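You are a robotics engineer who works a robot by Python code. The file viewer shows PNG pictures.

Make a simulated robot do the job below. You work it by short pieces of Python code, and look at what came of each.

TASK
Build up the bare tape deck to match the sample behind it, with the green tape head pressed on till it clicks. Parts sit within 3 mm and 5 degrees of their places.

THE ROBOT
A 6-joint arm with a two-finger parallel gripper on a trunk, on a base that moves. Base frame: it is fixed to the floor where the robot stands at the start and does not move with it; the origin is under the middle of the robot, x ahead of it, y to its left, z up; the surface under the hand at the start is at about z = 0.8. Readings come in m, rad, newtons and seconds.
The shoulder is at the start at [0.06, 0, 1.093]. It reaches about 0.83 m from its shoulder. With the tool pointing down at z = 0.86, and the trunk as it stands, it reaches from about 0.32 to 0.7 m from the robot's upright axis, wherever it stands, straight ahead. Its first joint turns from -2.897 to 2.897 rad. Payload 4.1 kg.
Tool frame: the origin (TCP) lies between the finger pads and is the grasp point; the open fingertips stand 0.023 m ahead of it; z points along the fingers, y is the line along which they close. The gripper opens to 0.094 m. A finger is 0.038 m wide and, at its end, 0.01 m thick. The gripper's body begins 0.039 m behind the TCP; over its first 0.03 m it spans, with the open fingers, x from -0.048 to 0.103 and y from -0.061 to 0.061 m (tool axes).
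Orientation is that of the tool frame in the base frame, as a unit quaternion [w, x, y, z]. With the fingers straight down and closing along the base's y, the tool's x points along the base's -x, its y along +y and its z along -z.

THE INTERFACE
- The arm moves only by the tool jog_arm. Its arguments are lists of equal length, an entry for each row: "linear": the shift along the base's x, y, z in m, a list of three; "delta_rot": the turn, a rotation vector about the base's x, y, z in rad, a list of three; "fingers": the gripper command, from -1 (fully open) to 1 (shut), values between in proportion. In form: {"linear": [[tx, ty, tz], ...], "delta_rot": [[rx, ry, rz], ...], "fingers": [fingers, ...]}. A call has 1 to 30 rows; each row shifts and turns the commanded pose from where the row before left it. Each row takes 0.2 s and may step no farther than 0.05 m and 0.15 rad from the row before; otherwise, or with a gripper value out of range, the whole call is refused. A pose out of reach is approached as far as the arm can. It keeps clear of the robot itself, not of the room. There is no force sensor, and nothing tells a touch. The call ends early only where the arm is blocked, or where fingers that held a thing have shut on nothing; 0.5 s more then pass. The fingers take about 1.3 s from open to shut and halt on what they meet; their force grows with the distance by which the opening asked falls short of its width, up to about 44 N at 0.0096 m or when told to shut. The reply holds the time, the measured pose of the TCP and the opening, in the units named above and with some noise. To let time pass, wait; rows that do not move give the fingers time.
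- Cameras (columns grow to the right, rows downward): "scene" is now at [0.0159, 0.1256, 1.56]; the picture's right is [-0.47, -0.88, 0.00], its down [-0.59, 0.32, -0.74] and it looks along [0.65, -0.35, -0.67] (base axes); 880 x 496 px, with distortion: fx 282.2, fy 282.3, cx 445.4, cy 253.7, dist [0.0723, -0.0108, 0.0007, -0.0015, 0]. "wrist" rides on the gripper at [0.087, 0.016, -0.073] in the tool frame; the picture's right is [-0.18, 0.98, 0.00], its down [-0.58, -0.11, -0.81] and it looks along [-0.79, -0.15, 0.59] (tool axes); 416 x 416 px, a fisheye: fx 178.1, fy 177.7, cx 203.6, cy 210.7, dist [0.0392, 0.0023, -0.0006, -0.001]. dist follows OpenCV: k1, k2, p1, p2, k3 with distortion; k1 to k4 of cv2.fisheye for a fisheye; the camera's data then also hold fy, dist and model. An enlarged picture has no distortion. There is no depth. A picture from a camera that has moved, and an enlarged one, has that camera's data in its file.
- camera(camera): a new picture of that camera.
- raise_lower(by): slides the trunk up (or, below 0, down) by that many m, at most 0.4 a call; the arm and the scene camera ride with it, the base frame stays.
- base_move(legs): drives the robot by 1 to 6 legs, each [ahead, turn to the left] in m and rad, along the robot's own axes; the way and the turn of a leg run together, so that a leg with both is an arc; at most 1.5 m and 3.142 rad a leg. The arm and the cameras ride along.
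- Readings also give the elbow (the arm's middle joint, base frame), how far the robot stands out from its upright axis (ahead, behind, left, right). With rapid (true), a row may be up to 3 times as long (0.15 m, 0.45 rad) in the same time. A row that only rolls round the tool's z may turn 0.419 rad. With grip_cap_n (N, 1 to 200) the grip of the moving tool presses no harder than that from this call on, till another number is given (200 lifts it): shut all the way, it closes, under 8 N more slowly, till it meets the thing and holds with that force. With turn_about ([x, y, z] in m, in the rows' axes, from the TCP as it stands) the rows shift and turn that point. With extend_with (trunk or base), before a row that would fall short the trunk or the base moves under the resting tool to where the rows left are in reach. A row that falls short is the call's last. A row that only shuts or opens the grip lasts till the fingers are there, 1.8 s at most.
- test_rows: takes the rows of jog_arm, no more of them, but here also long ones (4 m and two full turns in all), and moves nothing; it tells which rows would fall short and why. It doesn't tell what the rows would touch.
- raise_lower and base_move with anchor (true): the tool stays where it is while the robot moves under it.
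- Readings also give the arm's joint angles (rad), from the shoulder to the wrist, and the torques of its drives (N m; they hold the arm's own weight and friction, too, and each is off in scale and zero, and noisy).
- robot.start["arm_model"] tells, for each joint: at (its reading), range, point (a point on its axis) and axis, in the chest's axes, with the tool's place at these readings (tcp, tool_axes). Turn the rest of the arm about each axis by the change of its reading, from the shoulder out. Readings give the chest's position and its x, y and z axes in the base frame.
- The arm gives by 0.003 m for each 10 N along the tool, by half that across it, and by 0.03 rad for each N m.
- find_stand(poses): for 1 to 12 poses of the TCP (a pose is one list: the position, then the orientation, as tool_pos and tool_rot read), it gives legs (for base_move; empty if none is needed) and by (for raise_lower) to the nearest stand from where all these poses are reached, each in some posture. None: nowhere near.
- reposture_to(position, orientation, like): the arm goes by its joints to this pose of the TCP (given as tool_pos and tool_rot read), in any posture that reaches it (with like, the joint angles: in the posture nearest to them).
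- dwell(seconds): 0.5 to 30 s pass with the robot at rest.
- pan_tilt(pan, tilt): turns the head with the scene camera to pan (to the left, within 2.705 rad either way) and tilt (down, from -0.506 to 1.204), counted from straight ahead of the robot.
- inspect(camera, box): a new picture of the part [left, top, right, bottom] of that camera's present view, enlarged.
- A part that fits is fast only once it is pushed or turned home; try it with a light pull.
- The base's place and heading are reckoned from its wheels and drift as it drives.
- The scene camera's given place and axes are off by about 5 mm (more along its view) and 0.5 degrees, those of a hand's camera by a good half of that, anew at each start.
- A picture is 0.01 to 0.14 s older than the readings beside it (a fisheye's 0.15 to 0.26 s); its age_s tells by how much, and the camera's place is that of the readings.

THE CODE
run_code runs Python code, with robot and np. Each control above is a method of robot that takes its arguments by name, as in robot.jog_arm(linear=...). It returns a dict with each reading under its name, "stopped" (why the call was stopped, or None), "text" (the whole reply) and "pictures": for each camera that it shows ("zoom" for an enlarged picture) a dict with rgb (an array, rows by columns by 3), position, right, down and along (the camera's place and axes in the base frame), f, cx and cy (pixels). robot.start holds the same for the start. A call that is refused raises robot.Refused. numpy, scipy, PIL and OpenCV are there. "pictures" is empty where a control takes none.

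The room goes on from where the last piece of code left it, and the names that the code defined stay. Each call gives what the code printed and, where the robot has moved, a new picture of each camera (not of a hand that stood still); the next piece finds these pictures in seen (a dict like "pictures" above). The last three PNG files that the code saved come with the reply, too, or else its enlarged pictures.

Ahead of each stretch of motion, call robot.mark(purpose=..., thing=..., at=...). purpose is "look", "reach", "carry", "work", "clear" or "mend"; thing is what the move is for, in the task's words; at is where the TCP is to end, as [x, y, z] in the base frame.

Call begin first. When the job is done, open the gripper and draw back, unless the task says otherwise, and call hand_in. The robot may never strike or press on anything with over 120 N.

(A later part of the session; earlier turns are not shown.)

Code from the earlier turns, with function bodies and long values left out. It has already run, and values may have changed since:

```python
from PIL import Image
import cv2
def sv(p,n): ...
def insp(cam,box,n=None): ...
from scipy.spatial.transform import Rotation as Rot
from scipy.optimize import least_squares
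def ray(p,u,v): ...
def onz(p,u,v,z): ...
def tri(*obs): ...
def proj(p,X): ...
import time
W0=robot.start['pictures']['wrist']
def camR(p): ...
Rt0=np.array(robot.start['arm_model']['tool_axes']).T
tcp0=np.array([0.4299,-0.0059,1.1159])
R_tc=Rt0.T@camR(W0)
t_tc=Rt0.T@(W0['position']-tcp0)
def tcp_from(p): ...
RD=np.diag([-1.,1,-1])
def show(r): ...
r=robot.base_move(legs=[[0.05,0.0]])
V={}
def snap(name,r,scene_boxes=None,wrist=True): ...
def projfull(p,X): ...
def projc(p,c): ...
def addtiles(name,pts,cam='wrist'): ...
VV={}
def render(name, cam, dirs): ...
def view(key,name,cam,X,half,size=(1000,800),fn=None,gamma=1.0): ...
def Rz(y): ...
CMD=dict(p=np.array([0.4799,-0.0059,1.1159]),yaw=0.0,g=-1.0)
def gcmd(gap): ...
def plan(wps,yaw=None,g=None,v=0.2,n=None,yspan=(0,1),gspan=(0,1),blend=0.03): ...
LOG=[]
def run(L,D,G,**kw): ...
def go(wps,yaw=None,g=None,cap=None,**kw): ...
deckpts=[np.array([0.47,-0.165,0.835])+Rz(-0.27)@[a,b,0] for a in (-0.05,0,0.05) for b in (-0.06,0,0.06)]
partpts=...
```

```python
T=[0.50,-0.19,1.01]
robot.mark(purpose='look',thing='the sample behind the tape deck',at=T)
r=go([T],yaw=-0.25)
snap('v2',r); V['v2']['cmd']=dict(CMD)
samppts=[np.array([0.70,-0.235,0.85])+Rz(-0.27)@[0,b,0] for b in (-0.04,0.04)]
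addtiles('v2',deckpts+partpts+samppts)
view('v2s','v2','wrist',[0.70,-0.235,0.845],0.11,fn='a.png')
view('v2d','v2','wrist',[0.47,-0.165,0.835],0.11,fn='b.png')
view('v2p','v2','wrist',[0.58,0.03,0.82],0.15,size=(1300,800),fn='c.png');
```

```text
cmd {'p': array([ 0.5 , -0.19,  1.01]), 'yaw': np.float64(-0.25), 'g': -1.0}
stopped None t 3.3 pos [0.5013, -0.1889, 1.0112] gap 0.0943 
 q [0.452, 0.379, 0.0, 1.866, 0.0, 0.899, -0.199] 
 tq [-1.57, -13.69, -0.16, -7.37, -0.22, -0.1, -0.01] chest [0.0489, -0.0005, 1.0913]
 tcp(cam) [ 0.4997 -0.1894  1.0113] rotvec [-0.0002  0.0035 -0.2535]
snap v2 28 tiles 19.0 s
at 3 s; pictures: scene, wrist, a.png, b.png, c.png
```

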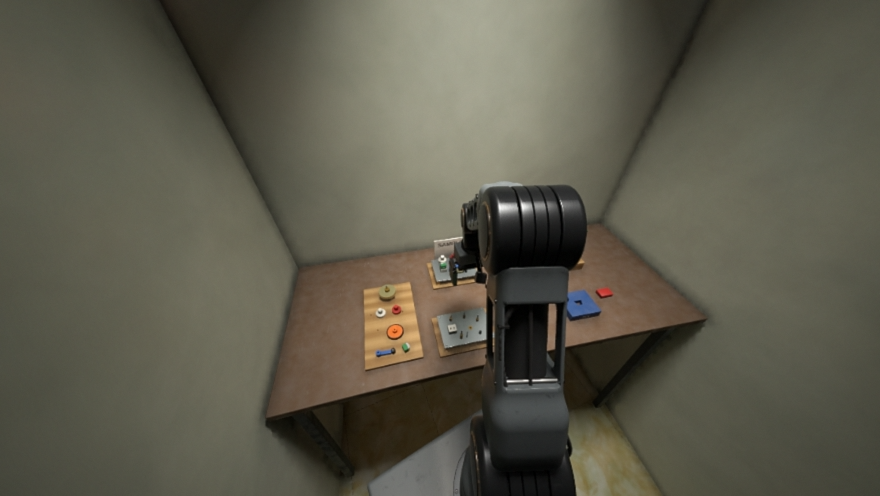

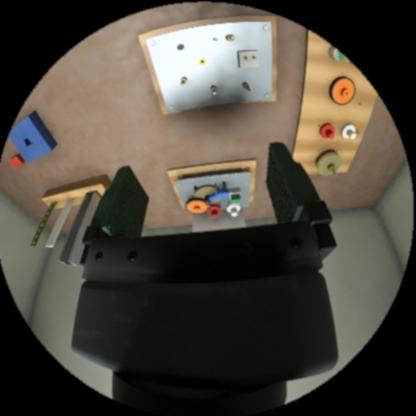

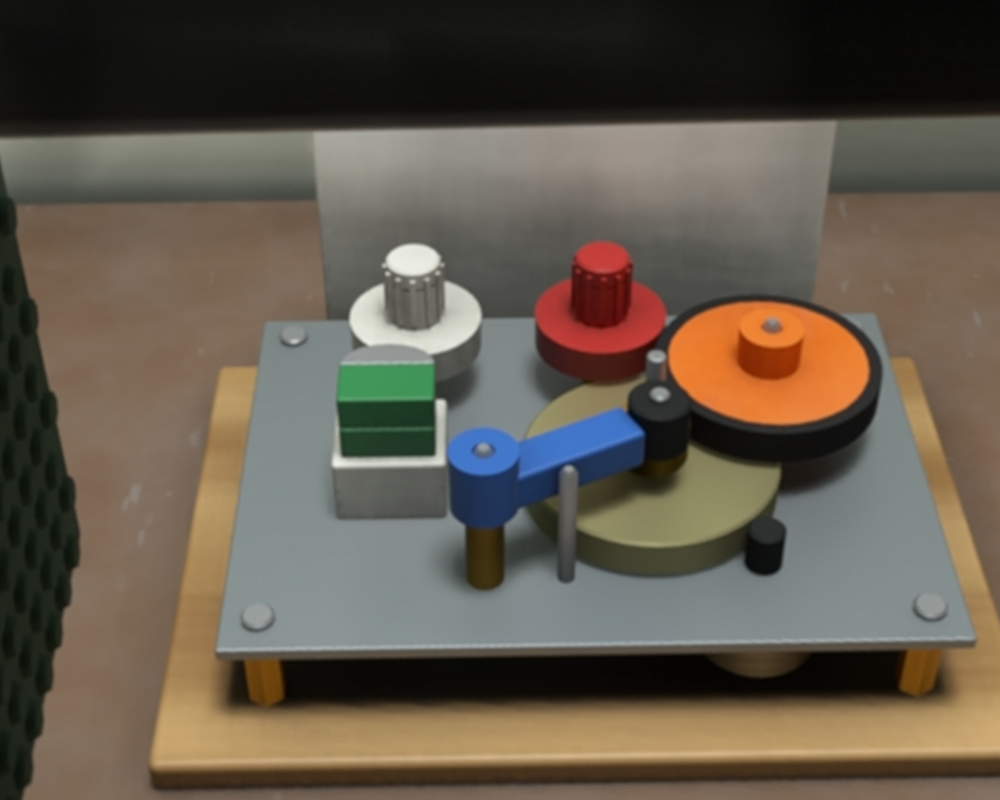

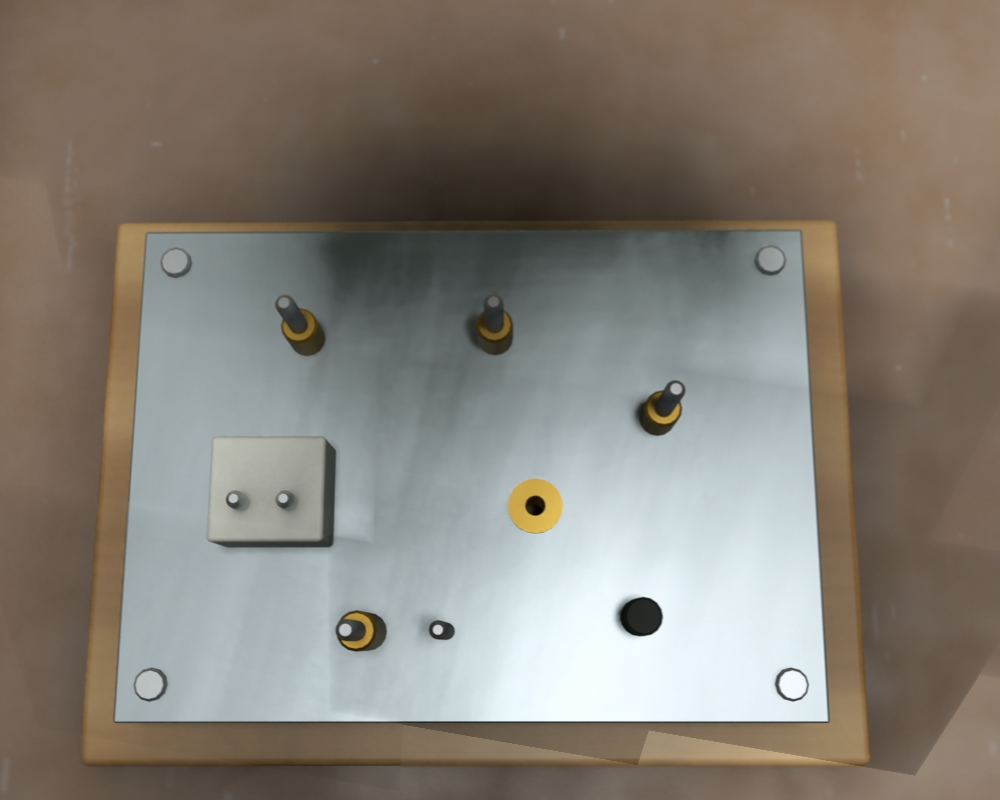

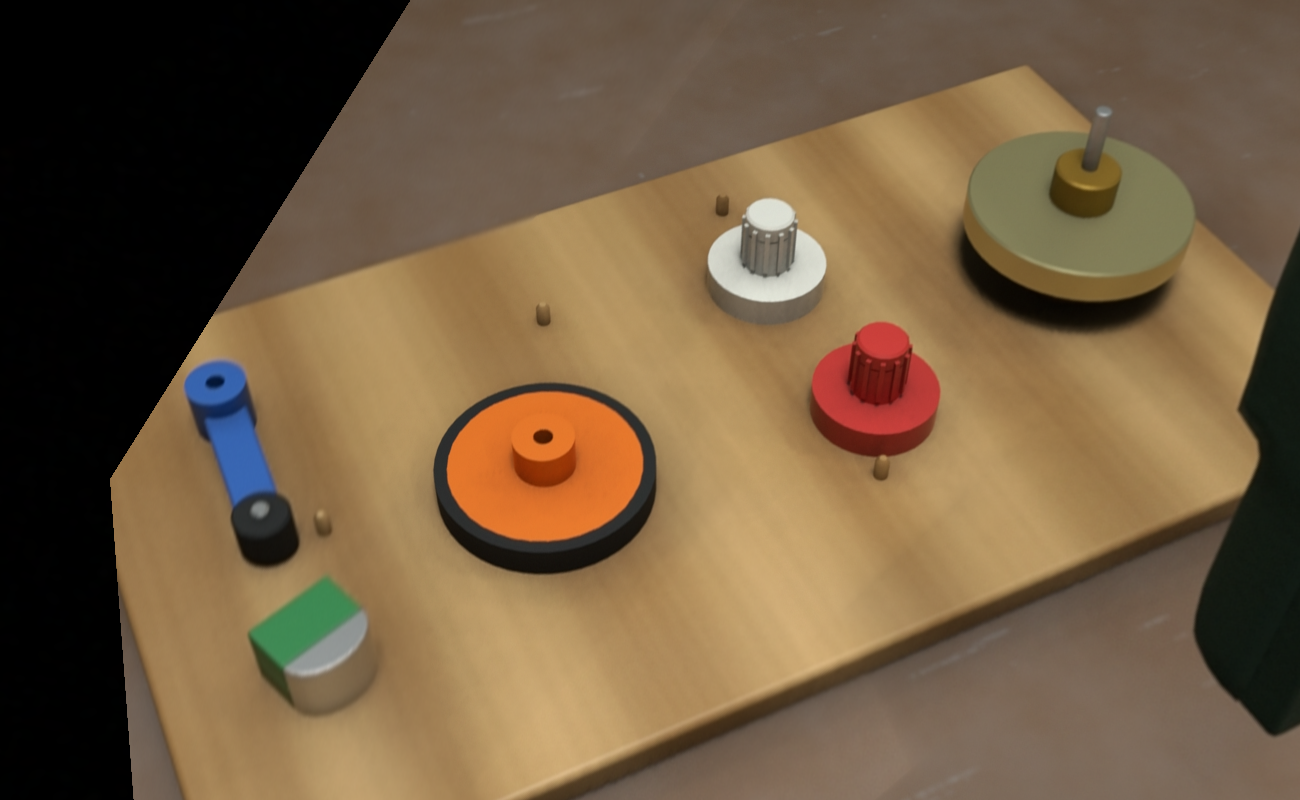

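```python
D1=dict(sFL=(153,553),sFR=(550,147),sNR=(880,362),pL=(301,442),pM=(435,303),pR=(610,233),pA=(603,561),pS=(653,512),brg=(598,435),h1=(418,602),h2=(451,565),mot=(750,409),cFL=(105,565),cFR=(547,115),cNR=(925,363),bFL=(347,602),bFR=(421,518),bNR=(502,580),bNL=(428,666))
D2=dict(sFL=(175,262),sFR=(770,259),sNR=(793,684),pL=(283,302),pM=(493,301),pR=(676,388),pA=(345,630),pS=(437.5,630),brg=(535.5,505.5),h1=(232.5,498.5),h2=(282.5,498.5),mot=(644,616),cFL=(146,233),cFR=(801,230),cNR=(829,722),bFL=(212,437),bFR=(326,437),bNR=(323,541),bNL=(207,541))
P1=dict(cap=(572,82),wh=(349,350),red=(552,409),ora=(376.5,698),blu=(39.5,871),rol=(216,946),g1=(343,955),g2=(402,956),g3=(399,1053),g4=(339,1052),k1=(241,348),k2=(608,505),k3=(208,572),k4=(247,906),bc=(338,16))
P2=dict(cap=(1104,112),wh=(770,214),red=(882,340),ora=(543,436),blu=(215,381),rol=(259.5,508),g1=(328,576),g2=(362,609),g3=(284,668),g4=(250,634),k1=(722,198),k2=(882,459),k3=(543,306),k4=(321,513),bc=(1029,66))
X0={}
for k in D1:
    X0[k],e=tri((VV['v1d'],*D1[k]),(VV['v2d'],*D2[k])); print(k,X0[k],e[0].round(4))
for k in P1:
    X0[k],e=tri((VV['v1p'],*P1[k]),(VV['v2p'],*P2[k])); print(k,X0[k],e[0].round(4))
d=X0['sFL']-X0['sFR']; yd=np.arctan2(d[1],d[0])-np.pi/2; print('deck yaw',yd)
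c=(X0['sFL']+X0['sNR'])/2
for k in D1: print(k,(Rz(-yd)@(X0[k]-c)*1000).round(1))
am=robot.start['arm_model']
def fk(q):
    T=np.eye(4)
    for i in range(7):
        a=np.array(am['axis'][i]); 
        if not a.any(): continue
        R=Rot.from_rotvec(a/np.linalg.norm(a)*(q[i]-am['at'][i])).as_matrix(); p=np.array(am['point'][i]); M=np.eye(4);M[:3,:3]=R;M[:3,3]=p-R@p; T=T@M
    return T[:3,:3]@am['tcp']+T[:3,3]+[0.05,0,1.0925], T[:3,:3]@Rt0
for n in V:
    t,R=fk(V[n]['r']['joint angles']); print(n,t,Rot.from_matrix(R@RD.T).as_rotvec(),V[n]['r']['tool_rot'])
view('v2sc','v2','scene',[0.55,-0.06,0.82],0.23,size=(1300,900),fn='a.png');
```

```text
sFL [ 0.5221 -0.1026  0.8334] 0.0009
sFR [ 0.4856 -0.2325  0.8347] 0.0008
sNR [ 0.3957 -0.2072  0.8358] 0.0006
pL [ 0.4966 -0.1271  0.8611] 0.0007
pM [ 0.4854 -0.1678  0.861 ] 0.0007
pR [ 0.4579 -0.1972  0.8636] 0.0006
pA [ 0.4302 -0.1242  0.8687] 0.0007
pS [ 0.4258 -0.1402  0.8631] 0.0007
brg [ 0.4464 -0.1661  0.8341] 0.0007
h1 [ 0.4618 -0.1073  0.8553] 0.0007
h2 [ 0.459  -0.1169  0.8556] 0.0006
mot [ 0.4176 -0.1807  0.8428] 0.0007
cFL [ 0.5315 -0.0971  0.8305] 0.0005
cFR [ 0.4905 -0.242   0.8332] 0.0006
cNR [ 0.3863 -0.2124  0.8337] 0.0008
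bFL [ 0.4767 -0.1045  0.8471] 0.0005
bFR [ 0.4706 -0.1273  0.8469] 0.0007
bNR [ 0.4499 -0.1215  0.8467] 0.0008
bNL [ 0.4561 -0.0987  0.8471] 0.0006
cap [0.6994 0.0018 0.8588] 0.0006
wh [0.6358 0.0478 0.8337] 0.0008
red [ 0.6245 -0.0002  0.8336] 0.0008
ora [0.5514 0.0323 0.8277] 0.0007
blu [0.507  0.0976 0.8243] 0.0007
rol [0.495 0.059 0.824] 0.0007
g1 [0.4954 0.033  0.8257] 0.0006
g2 [0.496  0.0211 0.8265] 0.0008
g3 [0.4767 0.0197 0.8263] 0.0007
g4 [0.476  0.0315 0.8254] 0.0006
k1 [0.647  0.0762 0.8146] 0.0007
k2 [ 0.6109 -0.0154  0.8159] 0.0008
k3 [0.5846 0.0749 0.8151] 0.0006
k4 [0.5063 0.0547 0.8167] 0.0006
bc [0.7651 0.0664 0.8067] 0.0006
deck yaw -0.2733047310303367
sFL [46.7 67.4 -1.2]
sFR [ 46.7 -67.5   0.1]
sNR [-46.7 -67.4   1.2]
pL [28.8 37.  26.5]
pM [29.  -5.2 26.4]
pR [ 10.4 -40.9  29. ]
pA [-35.9  21.8  34.1]
pS [-35.8   5.3  28.4]
brg [ -9.  -14.1  -0.5]
h1 [-10.1  46.7  20.7]
h2 [-10.1  36.7  21. ]
mot [-32.8 -35.9   8.2]
cFL [54.4 75.3 -4.1]
cFR [ 54.  -75.3  -1.4]
cNR [-54.4 -74.9  -0.9]
bFL [ 3.6 53.4 12.5]
bFR [ 3.8 29.8 12.3]
bNR [-17.7  29.8  12.1]
bNL [-17.9  53.4  12.5]
v1 [ 0.4801 -0.006   1.1165] [ 0.     -0.0016  0.    ] [0.0, 0.0, 1.0, 0.001]
v2 [ 0.5009 -0.1898  1.0102] [ 0.0008  0.0023 -0.253 ] [-0.002, 0.126, 0.992, 0.0]
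at 3 s; pictures: a.png
```

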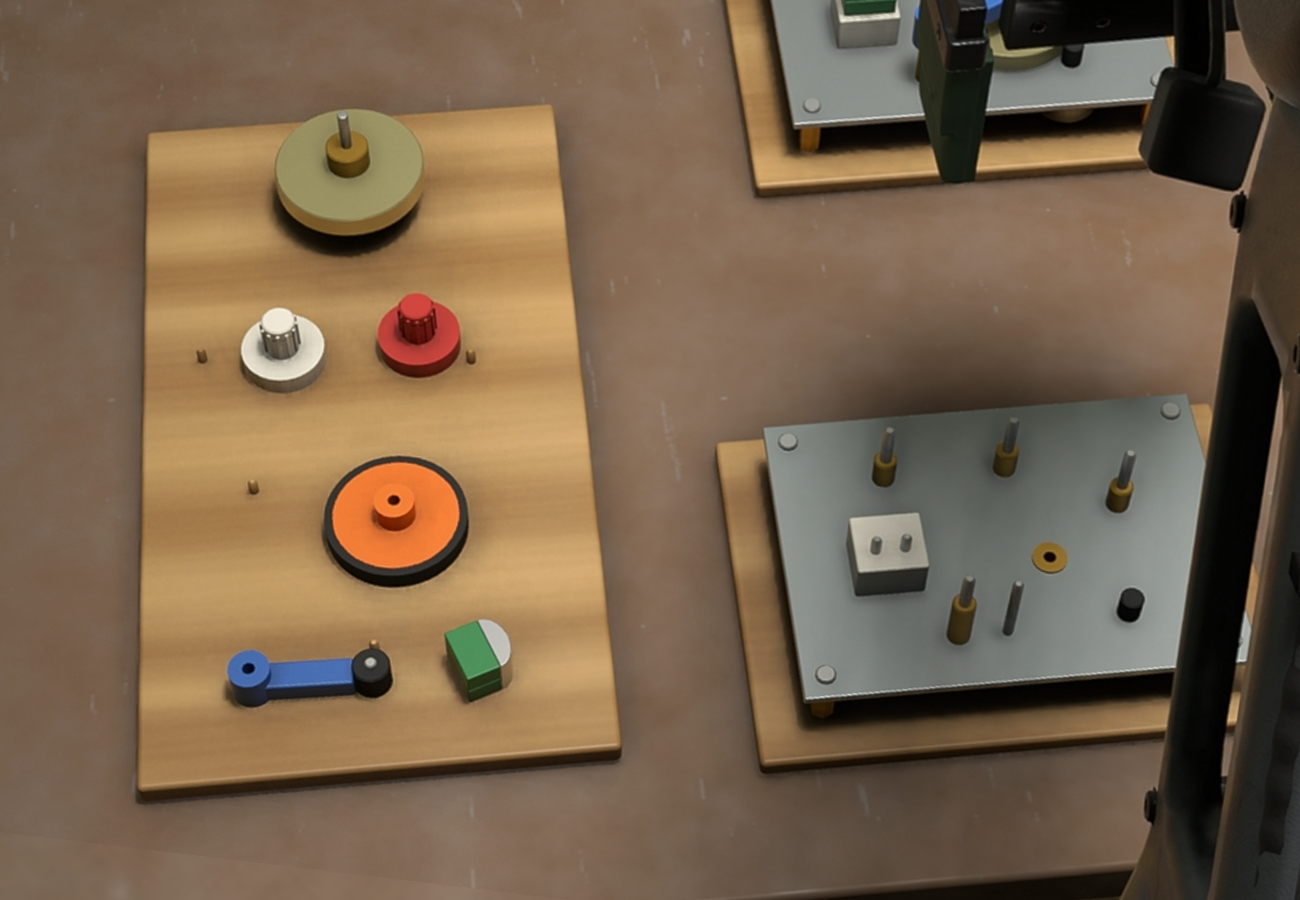

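```python
src=r'''
PR={}   # parameters, mm and rad
def setpose(o,x,y,z,yaw=0,rx=0,ry=0):
    for k,v in zip(('x','y','z','yaw','rx','ry'),(x,y,z,yaw,rx,ry)): PR[o+'.'+k]=float(v)
def posekeys(o,ks='x y z'): return [o+'.'+k for k in ks.split()]
def getpose(o,P):
    return np.array([P[o+'.x'],P[o+'.y'],P[o+'.z']]),Rot.from_rotvec([P[o+'.rx'],P[o+'.ry'],0]).as_matrix()@Rz(P[o+'.yaw'])
def cyl(x,y,r,z0,z1,e='tsb'): return ('c',x,y,r,z0,z1,e)
def box(x0,x1,y0,y1,z0,z1,e='tvb'): return ('b',x0,x1,y0,y1,z0,z1,e)
def shape(kind,P):
    if kind=='deck':
        S=[box(-P['dx'],P['dx'],-P['dy'],P['dy'],-2,0,'t')]
        for a in (-1,1):
            for b in (-1,1): S.append(cyl(a*P['sx'],b*P['sy'],P['sr'],0,P['sh'],'t'))
        for k in 'LMRA':
            S.append(cyl(P[k+'x'],P[k+'y'],P['br'],0,P[k+'h'],'tsb'))
            S.append(cyl(P[k+'x'],P[k+'y'],P['pr'],P[k+'h'],P[k+'t']-1.5,'s'))
            S.append(cyl(P[k+'x'],P[k+'y'],P['tr'],P[k+'t']-1.5,P[k+'t'],'t'))
        S.append(cyl(P['Sx'],P['Sy'],P['Sr'],0,P['St']-1.5,'s'));S.append(cyl(P['Sx'],P['Sy'],P['Str'],P['St']-1.5,P['St'],'t'))
        S.append(cyl(P['Bx'],P['By'],P['Br'],0,P['Bh'],'t'));S.append(cyl(P['Bx'],P['By'],P['Bhr'],0,P['Bh'],'t'))
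        S.append(box(P['kx0'],P['kx1'],P['ky0'],P['ky1'],0,P['kh']))
        for s in (-1,1):
            S.append(cyl(P['Hx'],P['Hy']+s*P['Hd'],P['Hr'],P['kh'],P['Ht']-1.2,'s'));S.append(cyl(P['Hx'],P['Hy']+s*P['Hd'],P['Htr'],P['Ht']-1.2,P['Ht'],'t'))
        S.append(cyl(P['Ox'],P['Oy'],P['Or'],P['O0'],P['Oh'],'os'))
        return S
    if kind=='fly': return [cyl(0,0,P['f_r'],0,P['f_h']),cyl(0,0,P['f_hr'],P['f_h'],P['f_hh']),cyl(0,0,P['f_cr'],P['f_hh'],P['f_ch'],'ts')]
    if kind=='reel': return [cyl(0,0,P['r_r'],0,P['r_h']),cyl(0,0,P['r_rr'],P['r_h'],P['r_hh']-2,''),cyl(0,0,P['r_hr'],P['r_hh']-2,P['r_hh'],'t')]
    if kind=='idler': return [cyl(0,0,P['i_r'],0,P['i_h'],'os'),cyl(0,0,P['i_or'],0.5,P['i_oh'],'t'),cyl(0,0,P['i_hr'],P['i_oh'],P['i_hh'],'nsb'),cyl(0,0,P['i_br'],P['i_oh'],P['i_hh'],'t')]
    if kind=='arm': return [cyl(0,0,P['a_r'],0,P['a_h']),cyl(0,0,P['a_br'],1,P['a_h'],'t'),box(5,P['a_L']-5,-P['a_w'],P['a_w'],P['a_z0'],P['a_z1'],'tb'),cyl(P['a_L'],0,P['a_rr'],P['a_r0'],P['a_r1'],'os'),cyl(P['a_L'],0,P['a_pr'],P['a_r1'],P['a_ph'],'t')]
    if kind=='head': return [box(-P['h_x'],P['h_x'],-P['h_y'],P['h_y'],0,P['h_h']),cyl(P['h_x']-3,0,9.3,0.3,P['h_h']-0.5,'')]
    if kind=='board': return [box(-P['bdx'],P['bdx'],-P['bdy'],P['bdy'],-8,0,'t')]
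KIND={}
def campose(vk,P):
    # vk=(name,cam); pose = nominal * free correction
    p0,R0=NOM[vk]; k='%s_%s'%vk
    return p0+np.array([P[k+'.x'],P[k+'.y'],P[k+'.z']]),Rot.from_rotvec([P[k+'.rx'],P[k+'.ry'],P[k+'.yaw']]).as_matrix()@R0
NOM={}
def addcam(name,cam,p0=None,R0=None):
    p=V[name][cam]['p']; NOM[(name,cam)]=(p['position']*1000 if p0 is None else p0,camR(p) if R0 is None else R0); setpose(name+'_'+cam,0,0,0)
def camkeys(name,cam): return posekeys(name+'_'+cam,'x y z yaw rx ry')
def edges(S,C):
    # S solids, C camera centre in object frame -> points, tangents, allowed mask
    Ps=[];Ts=[];Ms=[];Is=[]
    for i,s in enumerate(S):
        n0=sum(map(len,Ps))
        if s[0]=='c':
            _,x,y,r,z0,z1,e=s; n=12 if r<2.9 else 28 if r<10 else 72
            a=np.arange(n)*2*np.pi/n; ca,sa=np.cos(a),np.sin(a); front=ca*(C[0]-x)+sa*(C[1]-y)>r
            T=np.c_[-sa,ca,0*a]
            if set(e)&set('ton'):
                Ps.append(np.c_[x+r*ca,y+r*sa,z1+0*a]);Ts.append(T);Ms.append(~front if 'o' in e else front if 'n' in e else front|True)
            if set(e)&set('bo'):
                Ps.append(np.c_[x+r*ca,y+r*sa,z0+0*a]);Ts.append(T);Ms.append(front)
            if 's' in e:
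                dd=np.hypot(C[0]-x,C[1]-y); b=np.arctan2(C[1]-y,C[0]-x); h=np.arccos(min(r/dd,1))
                for sg in (-1,1):
                    t=np.linspace(0.2,0.8,5); Ps.append(np.c_[x+r*np.cos(b+sg*h)+0*t,y+r*np.sin(b+sg*h)+0*t,z0+(z1-z0)*t]);Ts.append(np.tile([0,0,1.],(5,1)));Ms.append(np.full(5,dd>0.3*abs(C[2]-z1)))
        else:
            _,x0,x1,y0,y1,z0,z1,e=s; c=np.array([[x0,y0],[x1,y0],[x1,y1],[x0,y1]]); n=40 if x1-x0>60 else 10; t=np.linspace(0.08,0.92,n)[:,None]
            for j in range(4):
                A,B=c[j],c[(j+1)%4]
                for ch,z in (('t',z1),('b',z0)):
                    if ch in e: Ps.append(np.c_[A+(B-A)*t,z+0*t]);Ts.append(np.tile(np.r_[(B-A)/np.linalg.norm(B-A),0],(n,1)));Ms.append(np.ones(n,bool))
                if 'v' in e:
                    u=np.linspace(0.2,0.8,5); Ps.append(np.c_[A[0]+0*u,A[1]+0*u,z0+(z1-z0)*u]);Ts.append(np.tile([0,0,1.],(5,1)));Ms.append(np.ones(5,bool))
        Is+= [i]*(sum(map(len,Ps))-n0)
    return np.vstack(Ps),np.vstack(Ts),np.concatenate(Ms),np.array(Is)
def hits(S,X,C,grow=-0.05):
    D=C-X; L=np.linalg.norm(D,axis=1); D=D/L[:,None]; D=np.where(np.abs(D)<1e-9,1e-9,D); H=np.zeros((len(S),len(X)),bool)
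    for i,s in enumerate(S):
        if s[0]=='c':
            _,x,y,r,z0,z1,e=s; r+=grow; ox,oy=X[:,0]-x,X[:,1]-y; a=D[:,0]**2+D[:,1]**2; b=ox*D[:,0]+oy*D[:,1]; q=b*b-a*(ox*ox+oy*oy-r*r)
            sq=np.sqrt(np.maximum(q,0)); lo,hi=(-b-sq)/a,(-b+sq)/a; rng=[(2,z0,z1)]
        else:
            _,x0,x1,y0,y1,z0,z1,e=s; lo=np.full(len(X),-1e9);hi=-lo; rng=[(0,x0,x1),(1,y0,y1),(2,z0,z1)]
        for k,a0,a1 in rng:
            if a1+grow<=a0-grow: hi=lo; continue
            t0=(a0-grow-X[:,k])/D[:,k];t1=(a1+grow-X[:,k])/D[:,k]; lo=np.maximum(lo,np.minimum(t0,t1));hi=np.minimum(hi,np.maximum(t0,t1))
        H[i]=hi>np.maximum(lo,0)+1e-6
    return H
def dirs_of(vk,o,P,full=False):
    C,Rc=campose(vk,P); t,R=getpose(o,P); X,T,M,I=edges(shape(KIND[o],P),(C-t)@R); Xw=X@R.T+t; d=(Xw-C)@Rc; L=np.linalg.norm(d,axis=1); d=d/L[:,None]
    if full: return d,(T@R.T)@Rc,M,I,Xw,L
    return d
MASK={}
def visible(vk,o,objs,P):
    d,T,M,I,Xw,L=dirs_of(vk,o,P,True); C,Rc=campose(vk,P)
    for o2 in objs:
        if KIND[o2]=='board': continue
        t,R=getpose(o2,P); S=shape(KIND[o2],P); M=M&~hits(S,(Xw-t)@R,(C-t)@R,-0.05 if o2==o or KIND[o2]=='deck' else 0.8).any(0)
    if vk[1]=='wrist': M=M&(d[:,2]>np.cos(1.06))
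    if vk in MASK: M=M&MASK[vk](d,o)
    n=np.cross(d,T); n/=np.linalg.norm(n,axis=1)[:,None]+1e-12
    return d,n,M,I,L
def measure(vk,o,objs,P,rng):
    d,n,M,I,L=visible(vk,o,objs,P); idx=np.where(M)[0]
    if len(idx)==0: return None
    d,n,L=d[idx],n[idx],L[idx]; px=1/1000 if vk[1]=='wrist' else 1/1700; t=np.cross(n,d)
    s=np.arange(-rng-3,rng+3.01,0.25)
    im=render(vk[0],vk[1],np.concatenate([d[:,None]+px*(s[None,:,None]*n[:,None]+k*t[:,None]) for k in (-1.2,0,1.2)])).astype(float).reshape(3,len(d),len(s),3).mean(0)
    from scipy.ndimage import gaussian_filter1d
    g=np.linalg.norm(gaussian_filter1d(im,3,axis=1,order=1,mode='nearest'),axis=2)*4
    pk=np.zeros_like(g,bool); pk[:,1:-1]=(g[:,1:-1]>=g[:,2:])&(g[:,1:-1]>g[:,:-2]); pk&=(np.abs(s)<=rng)
    sc=np.where(pk,g*np.exp(-0.5*(s/(0.8*rng))**2),0); j=np.clip(sc.argmax(1),1,len(s)-2); a=np.arange(len(d))
    g0,gm,gp=g[a,j],g[a,j-1],g[a,j+1]; off=s[j]+0.25*0.5*(gm-gp)/(gm-2*g0+gp-1e-9)
    ok=(sc.max(1)>0)&(g0>4); m=d+px*off[:,None]*n
    return dict(vk=vk,o=o,idx=idx[ok],m=m[ok],n=n[ok],w=np.minimum(g0[ok]/15,1)/px,px=px)
def solve(views,free,rng,priors=None,it=4,verbose=True,only=None):
    ms=[m for vk,objs in views.items() for o in objs if (only is None or o in only) for m in [measure(vk,o,objs,PR,rng)] if m and len(m['idx'])]
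    class Tr(dict):
        def __getitem__(s,k): s.used.add(k); return dict.__getitem__(s,k)
    fs=[(lambda P,m=m:((dirs_of(m['vk'],m['o'],P)[m['idx']]-m['m'])*m['n']).sum(1)*m['w']) for m in ms]
    if priors: fs.append(priors)
    x0={k:PR[k] for k in free}; ang=np.array([k.split('.')[-1] in('yaw','rx','ry') for k in free])
    for _ in range(it):
        A=np.diag(np.where(ang,1/0.2**2,1/10**2)); b=A@np.array([PR[k]-x0[k] for k in free]); rs=[]
        for i,f in enumerate(fs):
            T=Tr(PR);T.used=set(); r0=f(T); ks=[j for j,k in enumerate(free) if k in T.used]; J=np.zeros((len(r0),len(ks)))
            for c,j in enumerate(ks):
                h=1e-6 if ang[j] else 1e-4; Q=dict(PR); Q[free[j]]+=h; J[:,c]=(f(Q)-r0)/h
            w=1/(1+(r0/max(0.6,rng/4))**2) if i<len(ms) else np.ones(len(r0))
            A[np.ix_(ks,ks)]+=J.T@(J*w[:,None]); b[ks]+=J.T@(w*r0); rs.append(r0)
        dx=-np.linalg.solve(A,b)
        for k,v in zip(free,dx): PR[k]+=v
    SD.update(zip(free,np.sqrt(np.diag(np.linalg.inv(A)))))
    if verbose:
        print('rng',rng,' '.join('%s/%s:%d,%.2f'%(m['vk'][0]+m['vk'][1][0],m['o'],len(r),np.median(np.abs(r))) for m,r in zip(ms,rs)))
SD={}
def overlay(key,objs,fn,gamma=0.8):
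    v=VV[key]; vk=(v['name'],v['cam']); im=(255*(v['rgb']/255.)**gamma).astype(np.uint8).copy()
    for o in objs:
        d,n,M,I,L=visible(vk,o,objs,PR); c=d[M]@v['Rv']; c=c[c[:,2]>0.2]
        for u,w in projc(v,c):
            if 0<=u<im.shape[1] and 0<=w<im.shape[0]: cv2.circle(im,(int(u*16),int(w*16)),18,(0,255,0) if KIND[o]!='head' else (255,0,255),-1,cv2.LINE_AA,4)
    Image.fromarray(im).save(fn)
def vdir(key,u,w):
    v=VV[key]; d=v['Rv']@np.array([(u-v['cx'])/v['f'],(w-v['cy'])/v['f'],1]); return d/np.linalg.norm(d)
def vray(key,u,w):
    v=VV[key]; C,R=campose((v['name'],v['cam']),PR); return C,R@vdir(key,u,w)
def vonz(key,u,w,z):
    C,d=vray(key,u,w); return C+d*(z-C[2])/d[2]
def vtri(*obs):
    A=np.zeros((3,3));b=np.zeros(3);rs=[vray(*o) for o in obs]
    for o,d in rs:
        M=np.eye(3)-np.outer(d,d);A+=M;b+=M@o
    X=np.linalg.solve(A,b)
    return X,np.array([np.linalg.norm(np.cross(X-o,d)) for o,d in rs])
'''
exec(src); open('fitlib.py','w').write(src)
for vk in [('v1','wrist'),('v2','wrist'),('v2','scene')]: addcam(*vk)
SC=dict(sFL=(788,441),sFR=(1170,410),pL=(889,430),pM=(1014,420),pR=(1130,453),pA=(969,579),pS=(1018,583),brg=(1049.5,557),h1=(876,540),h2=(906.5,537),cFL=(764,428),cFR=(1186,395),bFL=(848,517),bFR=(919,513),bNR=(928,564),bNL=(856,570),cap=(343,115),wh=(278,319),red=(416,305),ora=(394,500),blu=(248,668),rol=(370,662),g1=(445,632),g2=(477,620),g3=(501,665),g4=(468,677),bc=(148,133))
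# point bundle adjustment for a start
ks=list(X0); cams=[('v1','wrist'),('v2','wrist'),('v2','scene')]
ob=[(k,VV[key],vdir(key,*D[k])) for key,D in (('v1d',D1),('v2d',D2),('v1p',P1),('v2p',P2),('v2sc',SC)) for k in D]
ck=sum([camkeys(*c) for c in cams],[])
def res(x):
    P=dict(zip(ck,x[:18])); X=dict(zip(ks,x[18:].reshape(-1,3))); cp={c:campose(c,P) for c in cams}; out=[]
    for k,v,d in ob:
        C,R=cp[(v['name'],v['cam'])]; e=(X[k]-C)@R; out.append((e/np.linalg.norm(e)-d)*1200)
    out.append(x[:18]/np.array([1,1,1,.004,.004,.004]*2+[5,5,5,.01,.01,.01]))
    out.append(np.array([X['sFL'][2]-X['sFR'][2],X['sFR'][2]-X['sNR'][2],X['k1'][2]-X['k4'][2],X['k1'][2]-X['k2'][2]])/0.4)
    return np.concatenate(out)
s=least_squares(res,np.r_[np.zeros(18),np.array([X0[k] for k in ks]).ravel()*1000],loss='soft_l1',x_scale='jac')
PR.update(zip(ck,s.x[:18])); X1=dict(zip(ks,s.x[18:].reshape(-1,3))); print(s.x[:18].reshape(3,6),np.abs(s.fun).mean())
d=X1['sFL']-X1['sFR']; yd=np.arctan2(d[1],d[0])-np.pi/2; c=(X1['sFL']+X1['sNR'])/2; print(yd,c)
for k in D1: print(k,(Rz(-yd)@(X1[k]-c)).round(1))
for k in P1: print(k,X1[k].round(1))
```

```text
[[-0.3642 -0.1906 -0.0636 -0.0002  0.0013 -0.0001]
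 [ 0.3682  0.0508  0.0893  0.0006  0.0021 -0.0024]
 [-0.0823  4.6743 -0.6409 -0.0041 -0.0036  0.0043]] 0.19519155424573484
-0.2701957320595991 [ 458.9004 -154.6135  834.6864]
sFL [46.7 67.4 -0.1]
sFR [ 46.7 -67.3   0. ]
sNR [-46.7 -67.4   0.1]
pL [28.9 37.1 27.1]
pM [29. -5. 27.]
pR [ 10.5 -40.7  29.1]
pA [-35.6  22.1  34. ]
pS [-35.6   5.5  28.4]
brg [ -8.9 -13.8  -0.6]
h1 [-9.8 46.9 20.9]
h2 [-9.9 36.9 21.2]
mot [-32.7 -35.7   7.8]
cFL [54.4 75.2 -2.8]
cFR [ 53.7 -74.9  -0.9]
cNR [-54.4 -75.   -2. ]
bFL [ 3.9 53.6 13.2]
bFR [ 4.  29.9 12.8]
bNR [-17.5  30.   12.7]
bNL [-17.6  53.6  13.1]
cap [698.2   1.9 860.7]
wh [635.2  47.9 835.4]
red [623.8  -0.  835.3]
ora [551.2  32.4 829. ]
blu [507.   97.6 825.6]
rol [495.   59.2 825.1]
g1 [495.4  33.1 827.1]
g2 [496.   21.4 827.6]
g3 [476.8  19.9 827.4]
g4 [476.1  31.6 826.7]
k1 [645.5  75.6 817.4]
k2 [610.4 -15.2 817.5]
k3 [584.2  74.8 816.8]
k4 [506.5  55.1 817.6]
bc [763.5  66.2 809.1]
at 3 s; pictures: none, as the robot has not moved
```

```python
PR.update(dx=54,dy=75,sx=46.7,sy=67.4,sr=3.2,sh=1.3,br=4,pr=2,tr=1.1,Lx=28.9,Ly=37.1,Lh=11,Lt=28.4,Mx=29,My=-5,Mh=11,Mt=28.3,Rx=10.5,Ry=-40.7,Rh=11,Rt=30.4,Ax=-35.6,Ay=22.1,Ah=21,At=35.3,
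 Sx=-35.6,Sy=5.5,Sr=1.75,Str=1.0,St=29.7,Bx=-8.9,By=-13.8,Br=5.8,Bhr=2.2,Bh=0.5,kx0=-17.6,kx1=4,ky0=30,ky1=53.6,kh=14.2,Hx=-9.9,Hy=41.9,Hd=5,Hr=1.9,Htr=1.0,Ht=22.3,Ox=-32.7,Oy=-35.7,Or=4,O0=0,Oh=9,
 f_r=25,f_h=8,f_hr=7,f_hh=17,f_cr=1.75,f_ch=35,r_r=14,r_h=8,r_rr=6.3,r_hr=5.5,r_hh=25,i_r=23,i_h=8,i_or=20.5,i_oh=8.3,i_hr=6.5,i_hh=18,i_br=2.2,
 a_r=6.3,a_h=14.5,a_br=2.2,a_L=40.2,a_w=4,a_z0=3,a_z1=11,a_rr=6,a_r0=0.5,a_r1=13,a_pr=1.8,a_ph=14,h_x=6,h_y=9.8,h_h=16,bdx=146,bdy=76)
KIND.update(deck='deck',fly='fly',white='reel',red='reel',idler='idler',arm='arm',head='head',board='board')
setpose('deck',458.9,-154.6,833.4,-0.2702)
setpose('fly',698.2,1.9,825.7);setpose('white',635.2,47.9,810.5);setpose('red',623.8,0,810.5);setpose('idler',551.2,32.4,810.8)
setpose('arm',507,97.6,811,np.arctan2(59.2-97.6,495-507));setpose('head',486.1,26.5,811,-np.pi/2+0.075)
bc=np.array([vonz('v2sc',u,v,810) for u,v in [(148,133),(551,105),(619,745),(139,789)]]); print(bc,bc.mean(0),np.linalg.norm(bc[0]-bc[1]),np.linalg.norm(bc[1]-bc[2]))
d=bc[0]+bc[1]-bc[2]-bc[3]; setpose('board',*bc.mean(0),np.arctan2(d[1],d[0])); PR['bdx']=np.linalg.norm(d)/4; PR['bdy']=np.linalg.norm(bc[0]-bc[1]+bc[3]-bc[2])/4
ALL=['deck','fly','white','red','idler','arm','head','board']
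overlay('v2sc',ALL,'a.png');overlay('v2p',ALL,'b.png');overlay('v1d',ALL,'c.png')
```

```text
[[762.4114  66.6205 810.    ]
 [719.9911 -85.561  810.    ]
 [443.8462  -9.4397 810.    ]
 [485.0042 142.8142 810.    ]] [602.8132  28.6085 810.    ] 157.98324406974174 286.4445651399679
at 3 s; pictures: a.png, b.png, c.png
```

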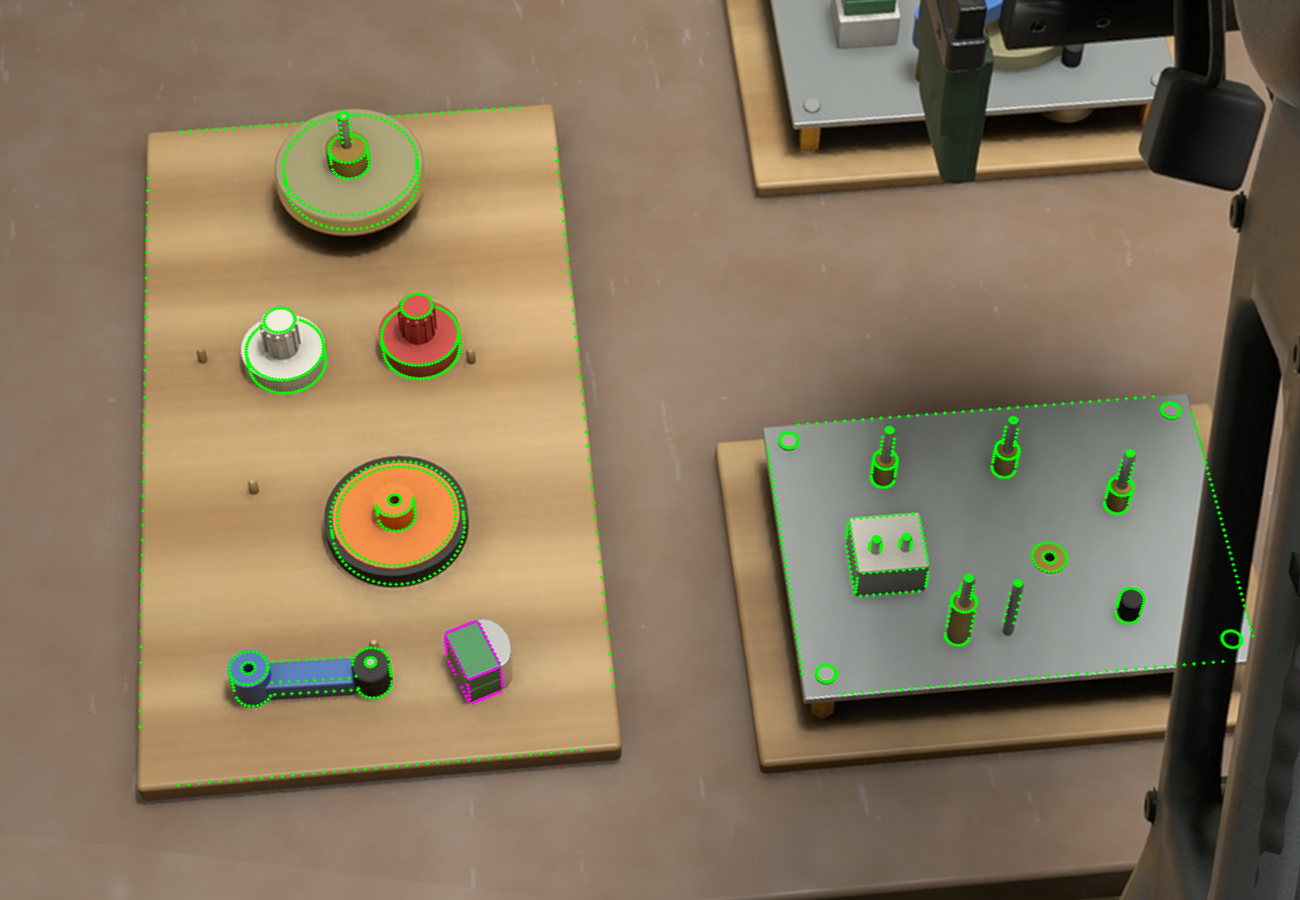

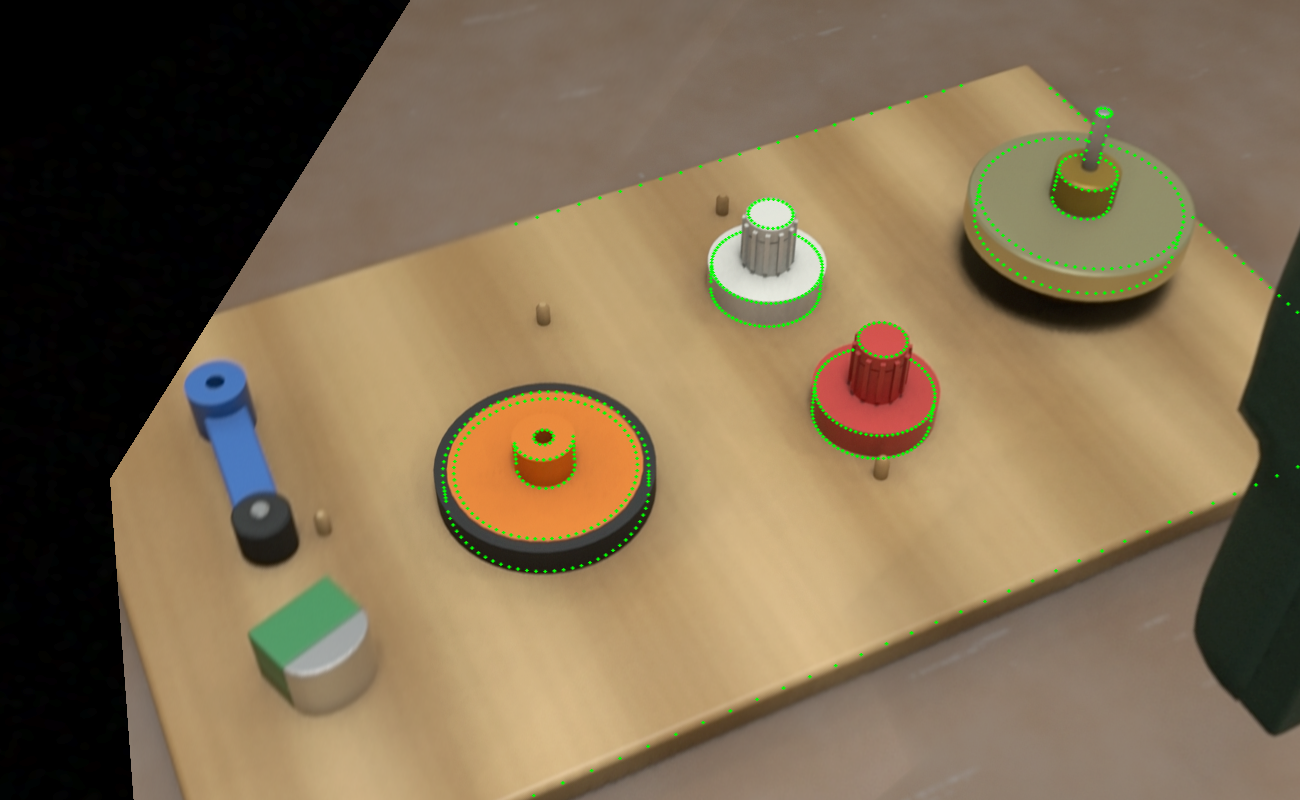

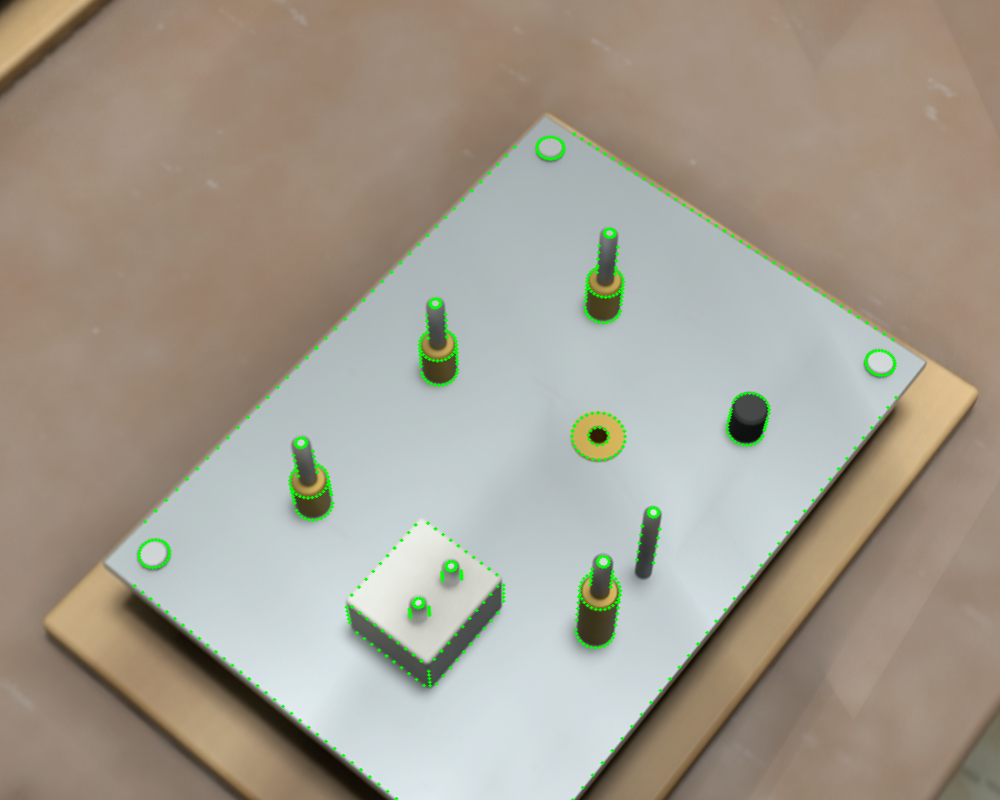

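```python
setpose('he',0,0,0)
def handeye(P):
    return t_tc*1000+np.array([P['he.x'],P['he.y'],P['he.z']]),Rot.from_rotvec([P['he.rx'],P['he.ry'],P['he.yaw']]).as_matrix()@R_tc
def toolpose(name,P=PR):
    C,Rc=campose((name,'wrist'),P); t,R=handeye(P); Rt=Rc@R.T; return C-Rt@t,Rt
def reading(name):
    v=V[name]
    if 'avg' not in v:
        a,Ra=tcp_from(v['wrist']['p']); q=v['r']['tool_rot']; b,Rb=np.array(v['r']['tool_pos']),Rot.from_quat([*q[1:],q[0]]).as_matrix(); c,Rc=fk(v['r']['joint angles'])
        c=c+[0,0,0.067-v['r']['trunk travel left (down, up)'][1]]
        v['avg']=((a+b+c)/3*1000,Rot.from_matrix([Ra,Rb,Rc]).mean().as_matrix())
    return v['avg']
def mkprior(names):
    def pri(P):
        out=[np.array([P[k] for k in posekeys('he','x y z rx ry yaw')])/[2,2,2,.005,.005,.005]]
        for n in names:
            t,R=toolpose(n,P); a,Ra=reading(n); out+= [(t-a)/0.6,Rot.from_matrix(R@Ra.T).as_rotvec()/0.002]
        return np.concatenate(out)
    return pri
def polymask(key,polys):
    v=VV[key]
    def f(d,o):
        uv=projc(v,d@v['Rv']); ok=np.ones(len(d),bool)
        for pl in polys: ok&=np.array([cv2.pointPolygonTest(np.array(pl,np.float32),(float(a),float(b)),False)<0 for a,b in uv])
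        return ok
    return f
MASK[('v2','scene')]=polymask('v2sc',[[(1215,300),(1150,900),(1400,900),(1400,300)]])
PR.update(f_r=27.5,i_r=25,i_or=22.3,r_r=14.5,r_h=8.3,r_hh=23.5,i_h=7.5,i_oh=7.7,i_hh=17,a_z1=11,a_z0=3,a_w=4.3,a_h=13.8,h_h=15.3,a_r1=12.3,a_ph=13.2)
for o in ('white','red','idler','arm','head'): PR[o+'.z']=811.8
DIM=[k for k in PR if '.' not in k and k not in('r_rr',)]
POSE=posekeys('deck','x y z yaw')+posekeys('board','x y z yaw')+sum([posekeys(o) for o in('fly','white','red','idler')],[])+posekeys('arm','x y z yaw')+posekeys('head','x y z yaw')
VIEWS={('v1','wrist'):ALL,('v2','wrist'):ALL,('v2','scene'):ALL}
for rng in (4,3): solve(VIEWS,DIM+POSE,rng,it=2,verbose=False)
for rng in (3,2,2): solve(VIEWS,DIM+POSE+ck+posekeys('he','x y z rx ry yaw'),rng,mkprior(['v1','v2']),it=2)
print({k:round(float(PR[k]),2) for k in DIM}); 
def pp(*os):
    for o in os: print(o,np.array([PR[o+'.'+k] for k in 'xyz']).round(2),np.array([PR[o+'.'+k] for k in ('yaw','rx','ry')]).round(4))
pp(*ALL,'he','v1_wrist','v2_wrist','v2_scene')
overlay('v2sc',ALL,'a.png');overlay('v1p',ALL,'b.png')
```

```text
rng 3 v1w/deck:702,0.17 v1w/fly:186,0.30 v1w/white:137,0.15 v1w/red:138,0.16 v1w/idler:204,0.12 v1w/arm:135,0.10 v1w/head:61,0.11 v1w/board:149,0.31 v2w/deck:599,0.22 v2w/fly:184,0.31 v2w/white:135,0.11 v2w/red:134,0.08 v2w/idler:198,0.07 v2w/board:73,0.40 v2s/deck:654,0.25 v2s/fly:186,0.29 v2s/white:137,0.12 v2s/red:137,0.15 v2s/idler:204,0.08 v2s/arm:132,0.09 v2s/head:69,0.18 v2s/board:149,0.15
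rng 2 v1w/deck:703,0.16 v1w/fly:185,0.25 v1w/white:133,0.12 v1w/red:135,0.15 v1w/idler:198,0.08 v1w/arm:132,0.09 v1w/head:60,0.11 v1w/board:125,0.13 v2w/deck:597,0.20 v2w/fly:184,0.30 v2w/white:135,0.11 v2w/red:134,0.08 v2w/idler:198,0.07 v2w/board:73,0.43 v2s/deck:652,0.22 v2s/fly:185,0.24 v2s/white:135,0.12 v2s/red:136,0.12 v2s/idler:202,0.07 v2s/arm:131,0.08 v2s/head:69,0.18 v2s/board:149,0.10
rng 2 v1w/deck:703,0.15 v1w/fly:185,0.25 v1w/white:133,0.12 v1w/red:135,0.16 v1w/idler:197,0.07 v1w/arm:132,0.08 v1w/head:60,0.11 v1w/board:123,0.12 v2w/deck:597,0.19 v2w/fly:184,0.30 v2w/white:135,0.11 v2w/red:134,0.08 v2w/idler:198,0.07 v2w/board:73,0.46 v2s/deck:652,0.23 v2s/fly:185,0.23 v2s/white:135,0.12 v2s/red:136,0.12 v2s/idler:202,0.07 v2s/arm:131,0.08 v2s/head:69,0.17 v2s/board:149,0.10
{'dx': 54.58, 'dy': 75.42, 'sx': 46.9, 'sy': 67.85, 'sr': 2.8, 'sh': 2.02, 'br': 3.8, 'pr': 1.98, 'tr': 1.05, 'Lx': 28.98, 'Ly': 37.14, 'Lh': 12.61, 'Lt': 29.03, 'Mx': 29.09, 'My': -5.23, 'Mh': 12.38, 'Mt': 28.82, 'Rx': 10.64, 'Ry': -41.2, 'Rh': 11.91, 'Rt': 30.67, 'Ax': -35.9, 'Ay': 22.0, 'Ah': 22.05, 'At': 36.1, 'Sx': -35.84, 'Sy': 5.35, 'Sr': 1.75, 'Str': 0.87, 'St': 30.15, 'Bx': -8.99, 'By': -13.94, 'Br': 6.02, 'Bhr': 2.12, 'Bh': 0.79, 'kx0': -17.75, 'kx1': 3.67, 'ky0': 30.18, 'ky1': 53.6, 'kh': 15.4, 'Hx': -9.97, 'Hy': 41.96, 'Hd': 4.99, 'Hr': 1.77, 'Htr': 0.88, 'Ht': 23.32, 'Ox': -32.96, 'Oy': -35.86, 'Or': 3.92, 'O0': 1.21, 'Oh': 10.11, 'f_r': 27.55, 'f_h': 9.04, 'f_hr': 7.92, 'f_hh': 18.56, 'f_cr': 1.98, 'f_ch': 35.98, 'r_r': 14.97, 'r_h': 7.86, 'r_hr': 5.88, 'r_hh': 23.33, 'i_r': 24.9, 'i_h': 7.61, 'i_or': 21.99, 'i_oh': 7.8, 'i_hr': 6.94, 'i_hh': 16.69, 'i_br': 2.05, 'a_r': 6.97, 'a_h': 13.81, 'a_br': 2.05, 'a_L': 40.09, 'a_w': 4.79, 'a_z0': 0.09, 'a_z1': 8.49, 'a_rr': 6.4, 'a_r0':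 0.43, 'a_r1': 11.32, 'a_pr': 1.69, 'a_ph': 13.21, 'h_x': 6.02, 'h_y': 9.87, 'h_h': 15.58, 'bdx': 143.81, 'bdy': 79.39}
deck [ 459.83 -154.48  830.61] [-0.2718  0.      0.    ]
fly [699.51   2.4  824.07] [0. 0. 0.]
white [636.61  48.79 810.54] [0. 0. 0.]
red [625.29   0.54 810.59] [0. 0. 0.]
idler [552.2   33.22 810.88] [0. 0. 0.]
arm [507.69  98.4  810.95] [-1.8708  0.      0.    ]
head [486.8   27.27 810.96] [-1.505  0.     0.   ]
board [603.86  28.88 809.14] [-0.2722  0.      0.    ]
he [-0.06  0.23 -0.05] [ 0.0009 -0.0019 -0.0008]
v1_wrist [-0.38  0.1  -0.77] [-0.0005  0.0026 -0.0016]
v2_wrist [ 1.06 -0.01 -0.24] [ 0.0005  0.0026 -0.0018]
v2_scene [ 0.6   6.83 -0.62] [-0.0073 -0.0035  0.0044]
at 3 s; pictures: a.png, b.png
```

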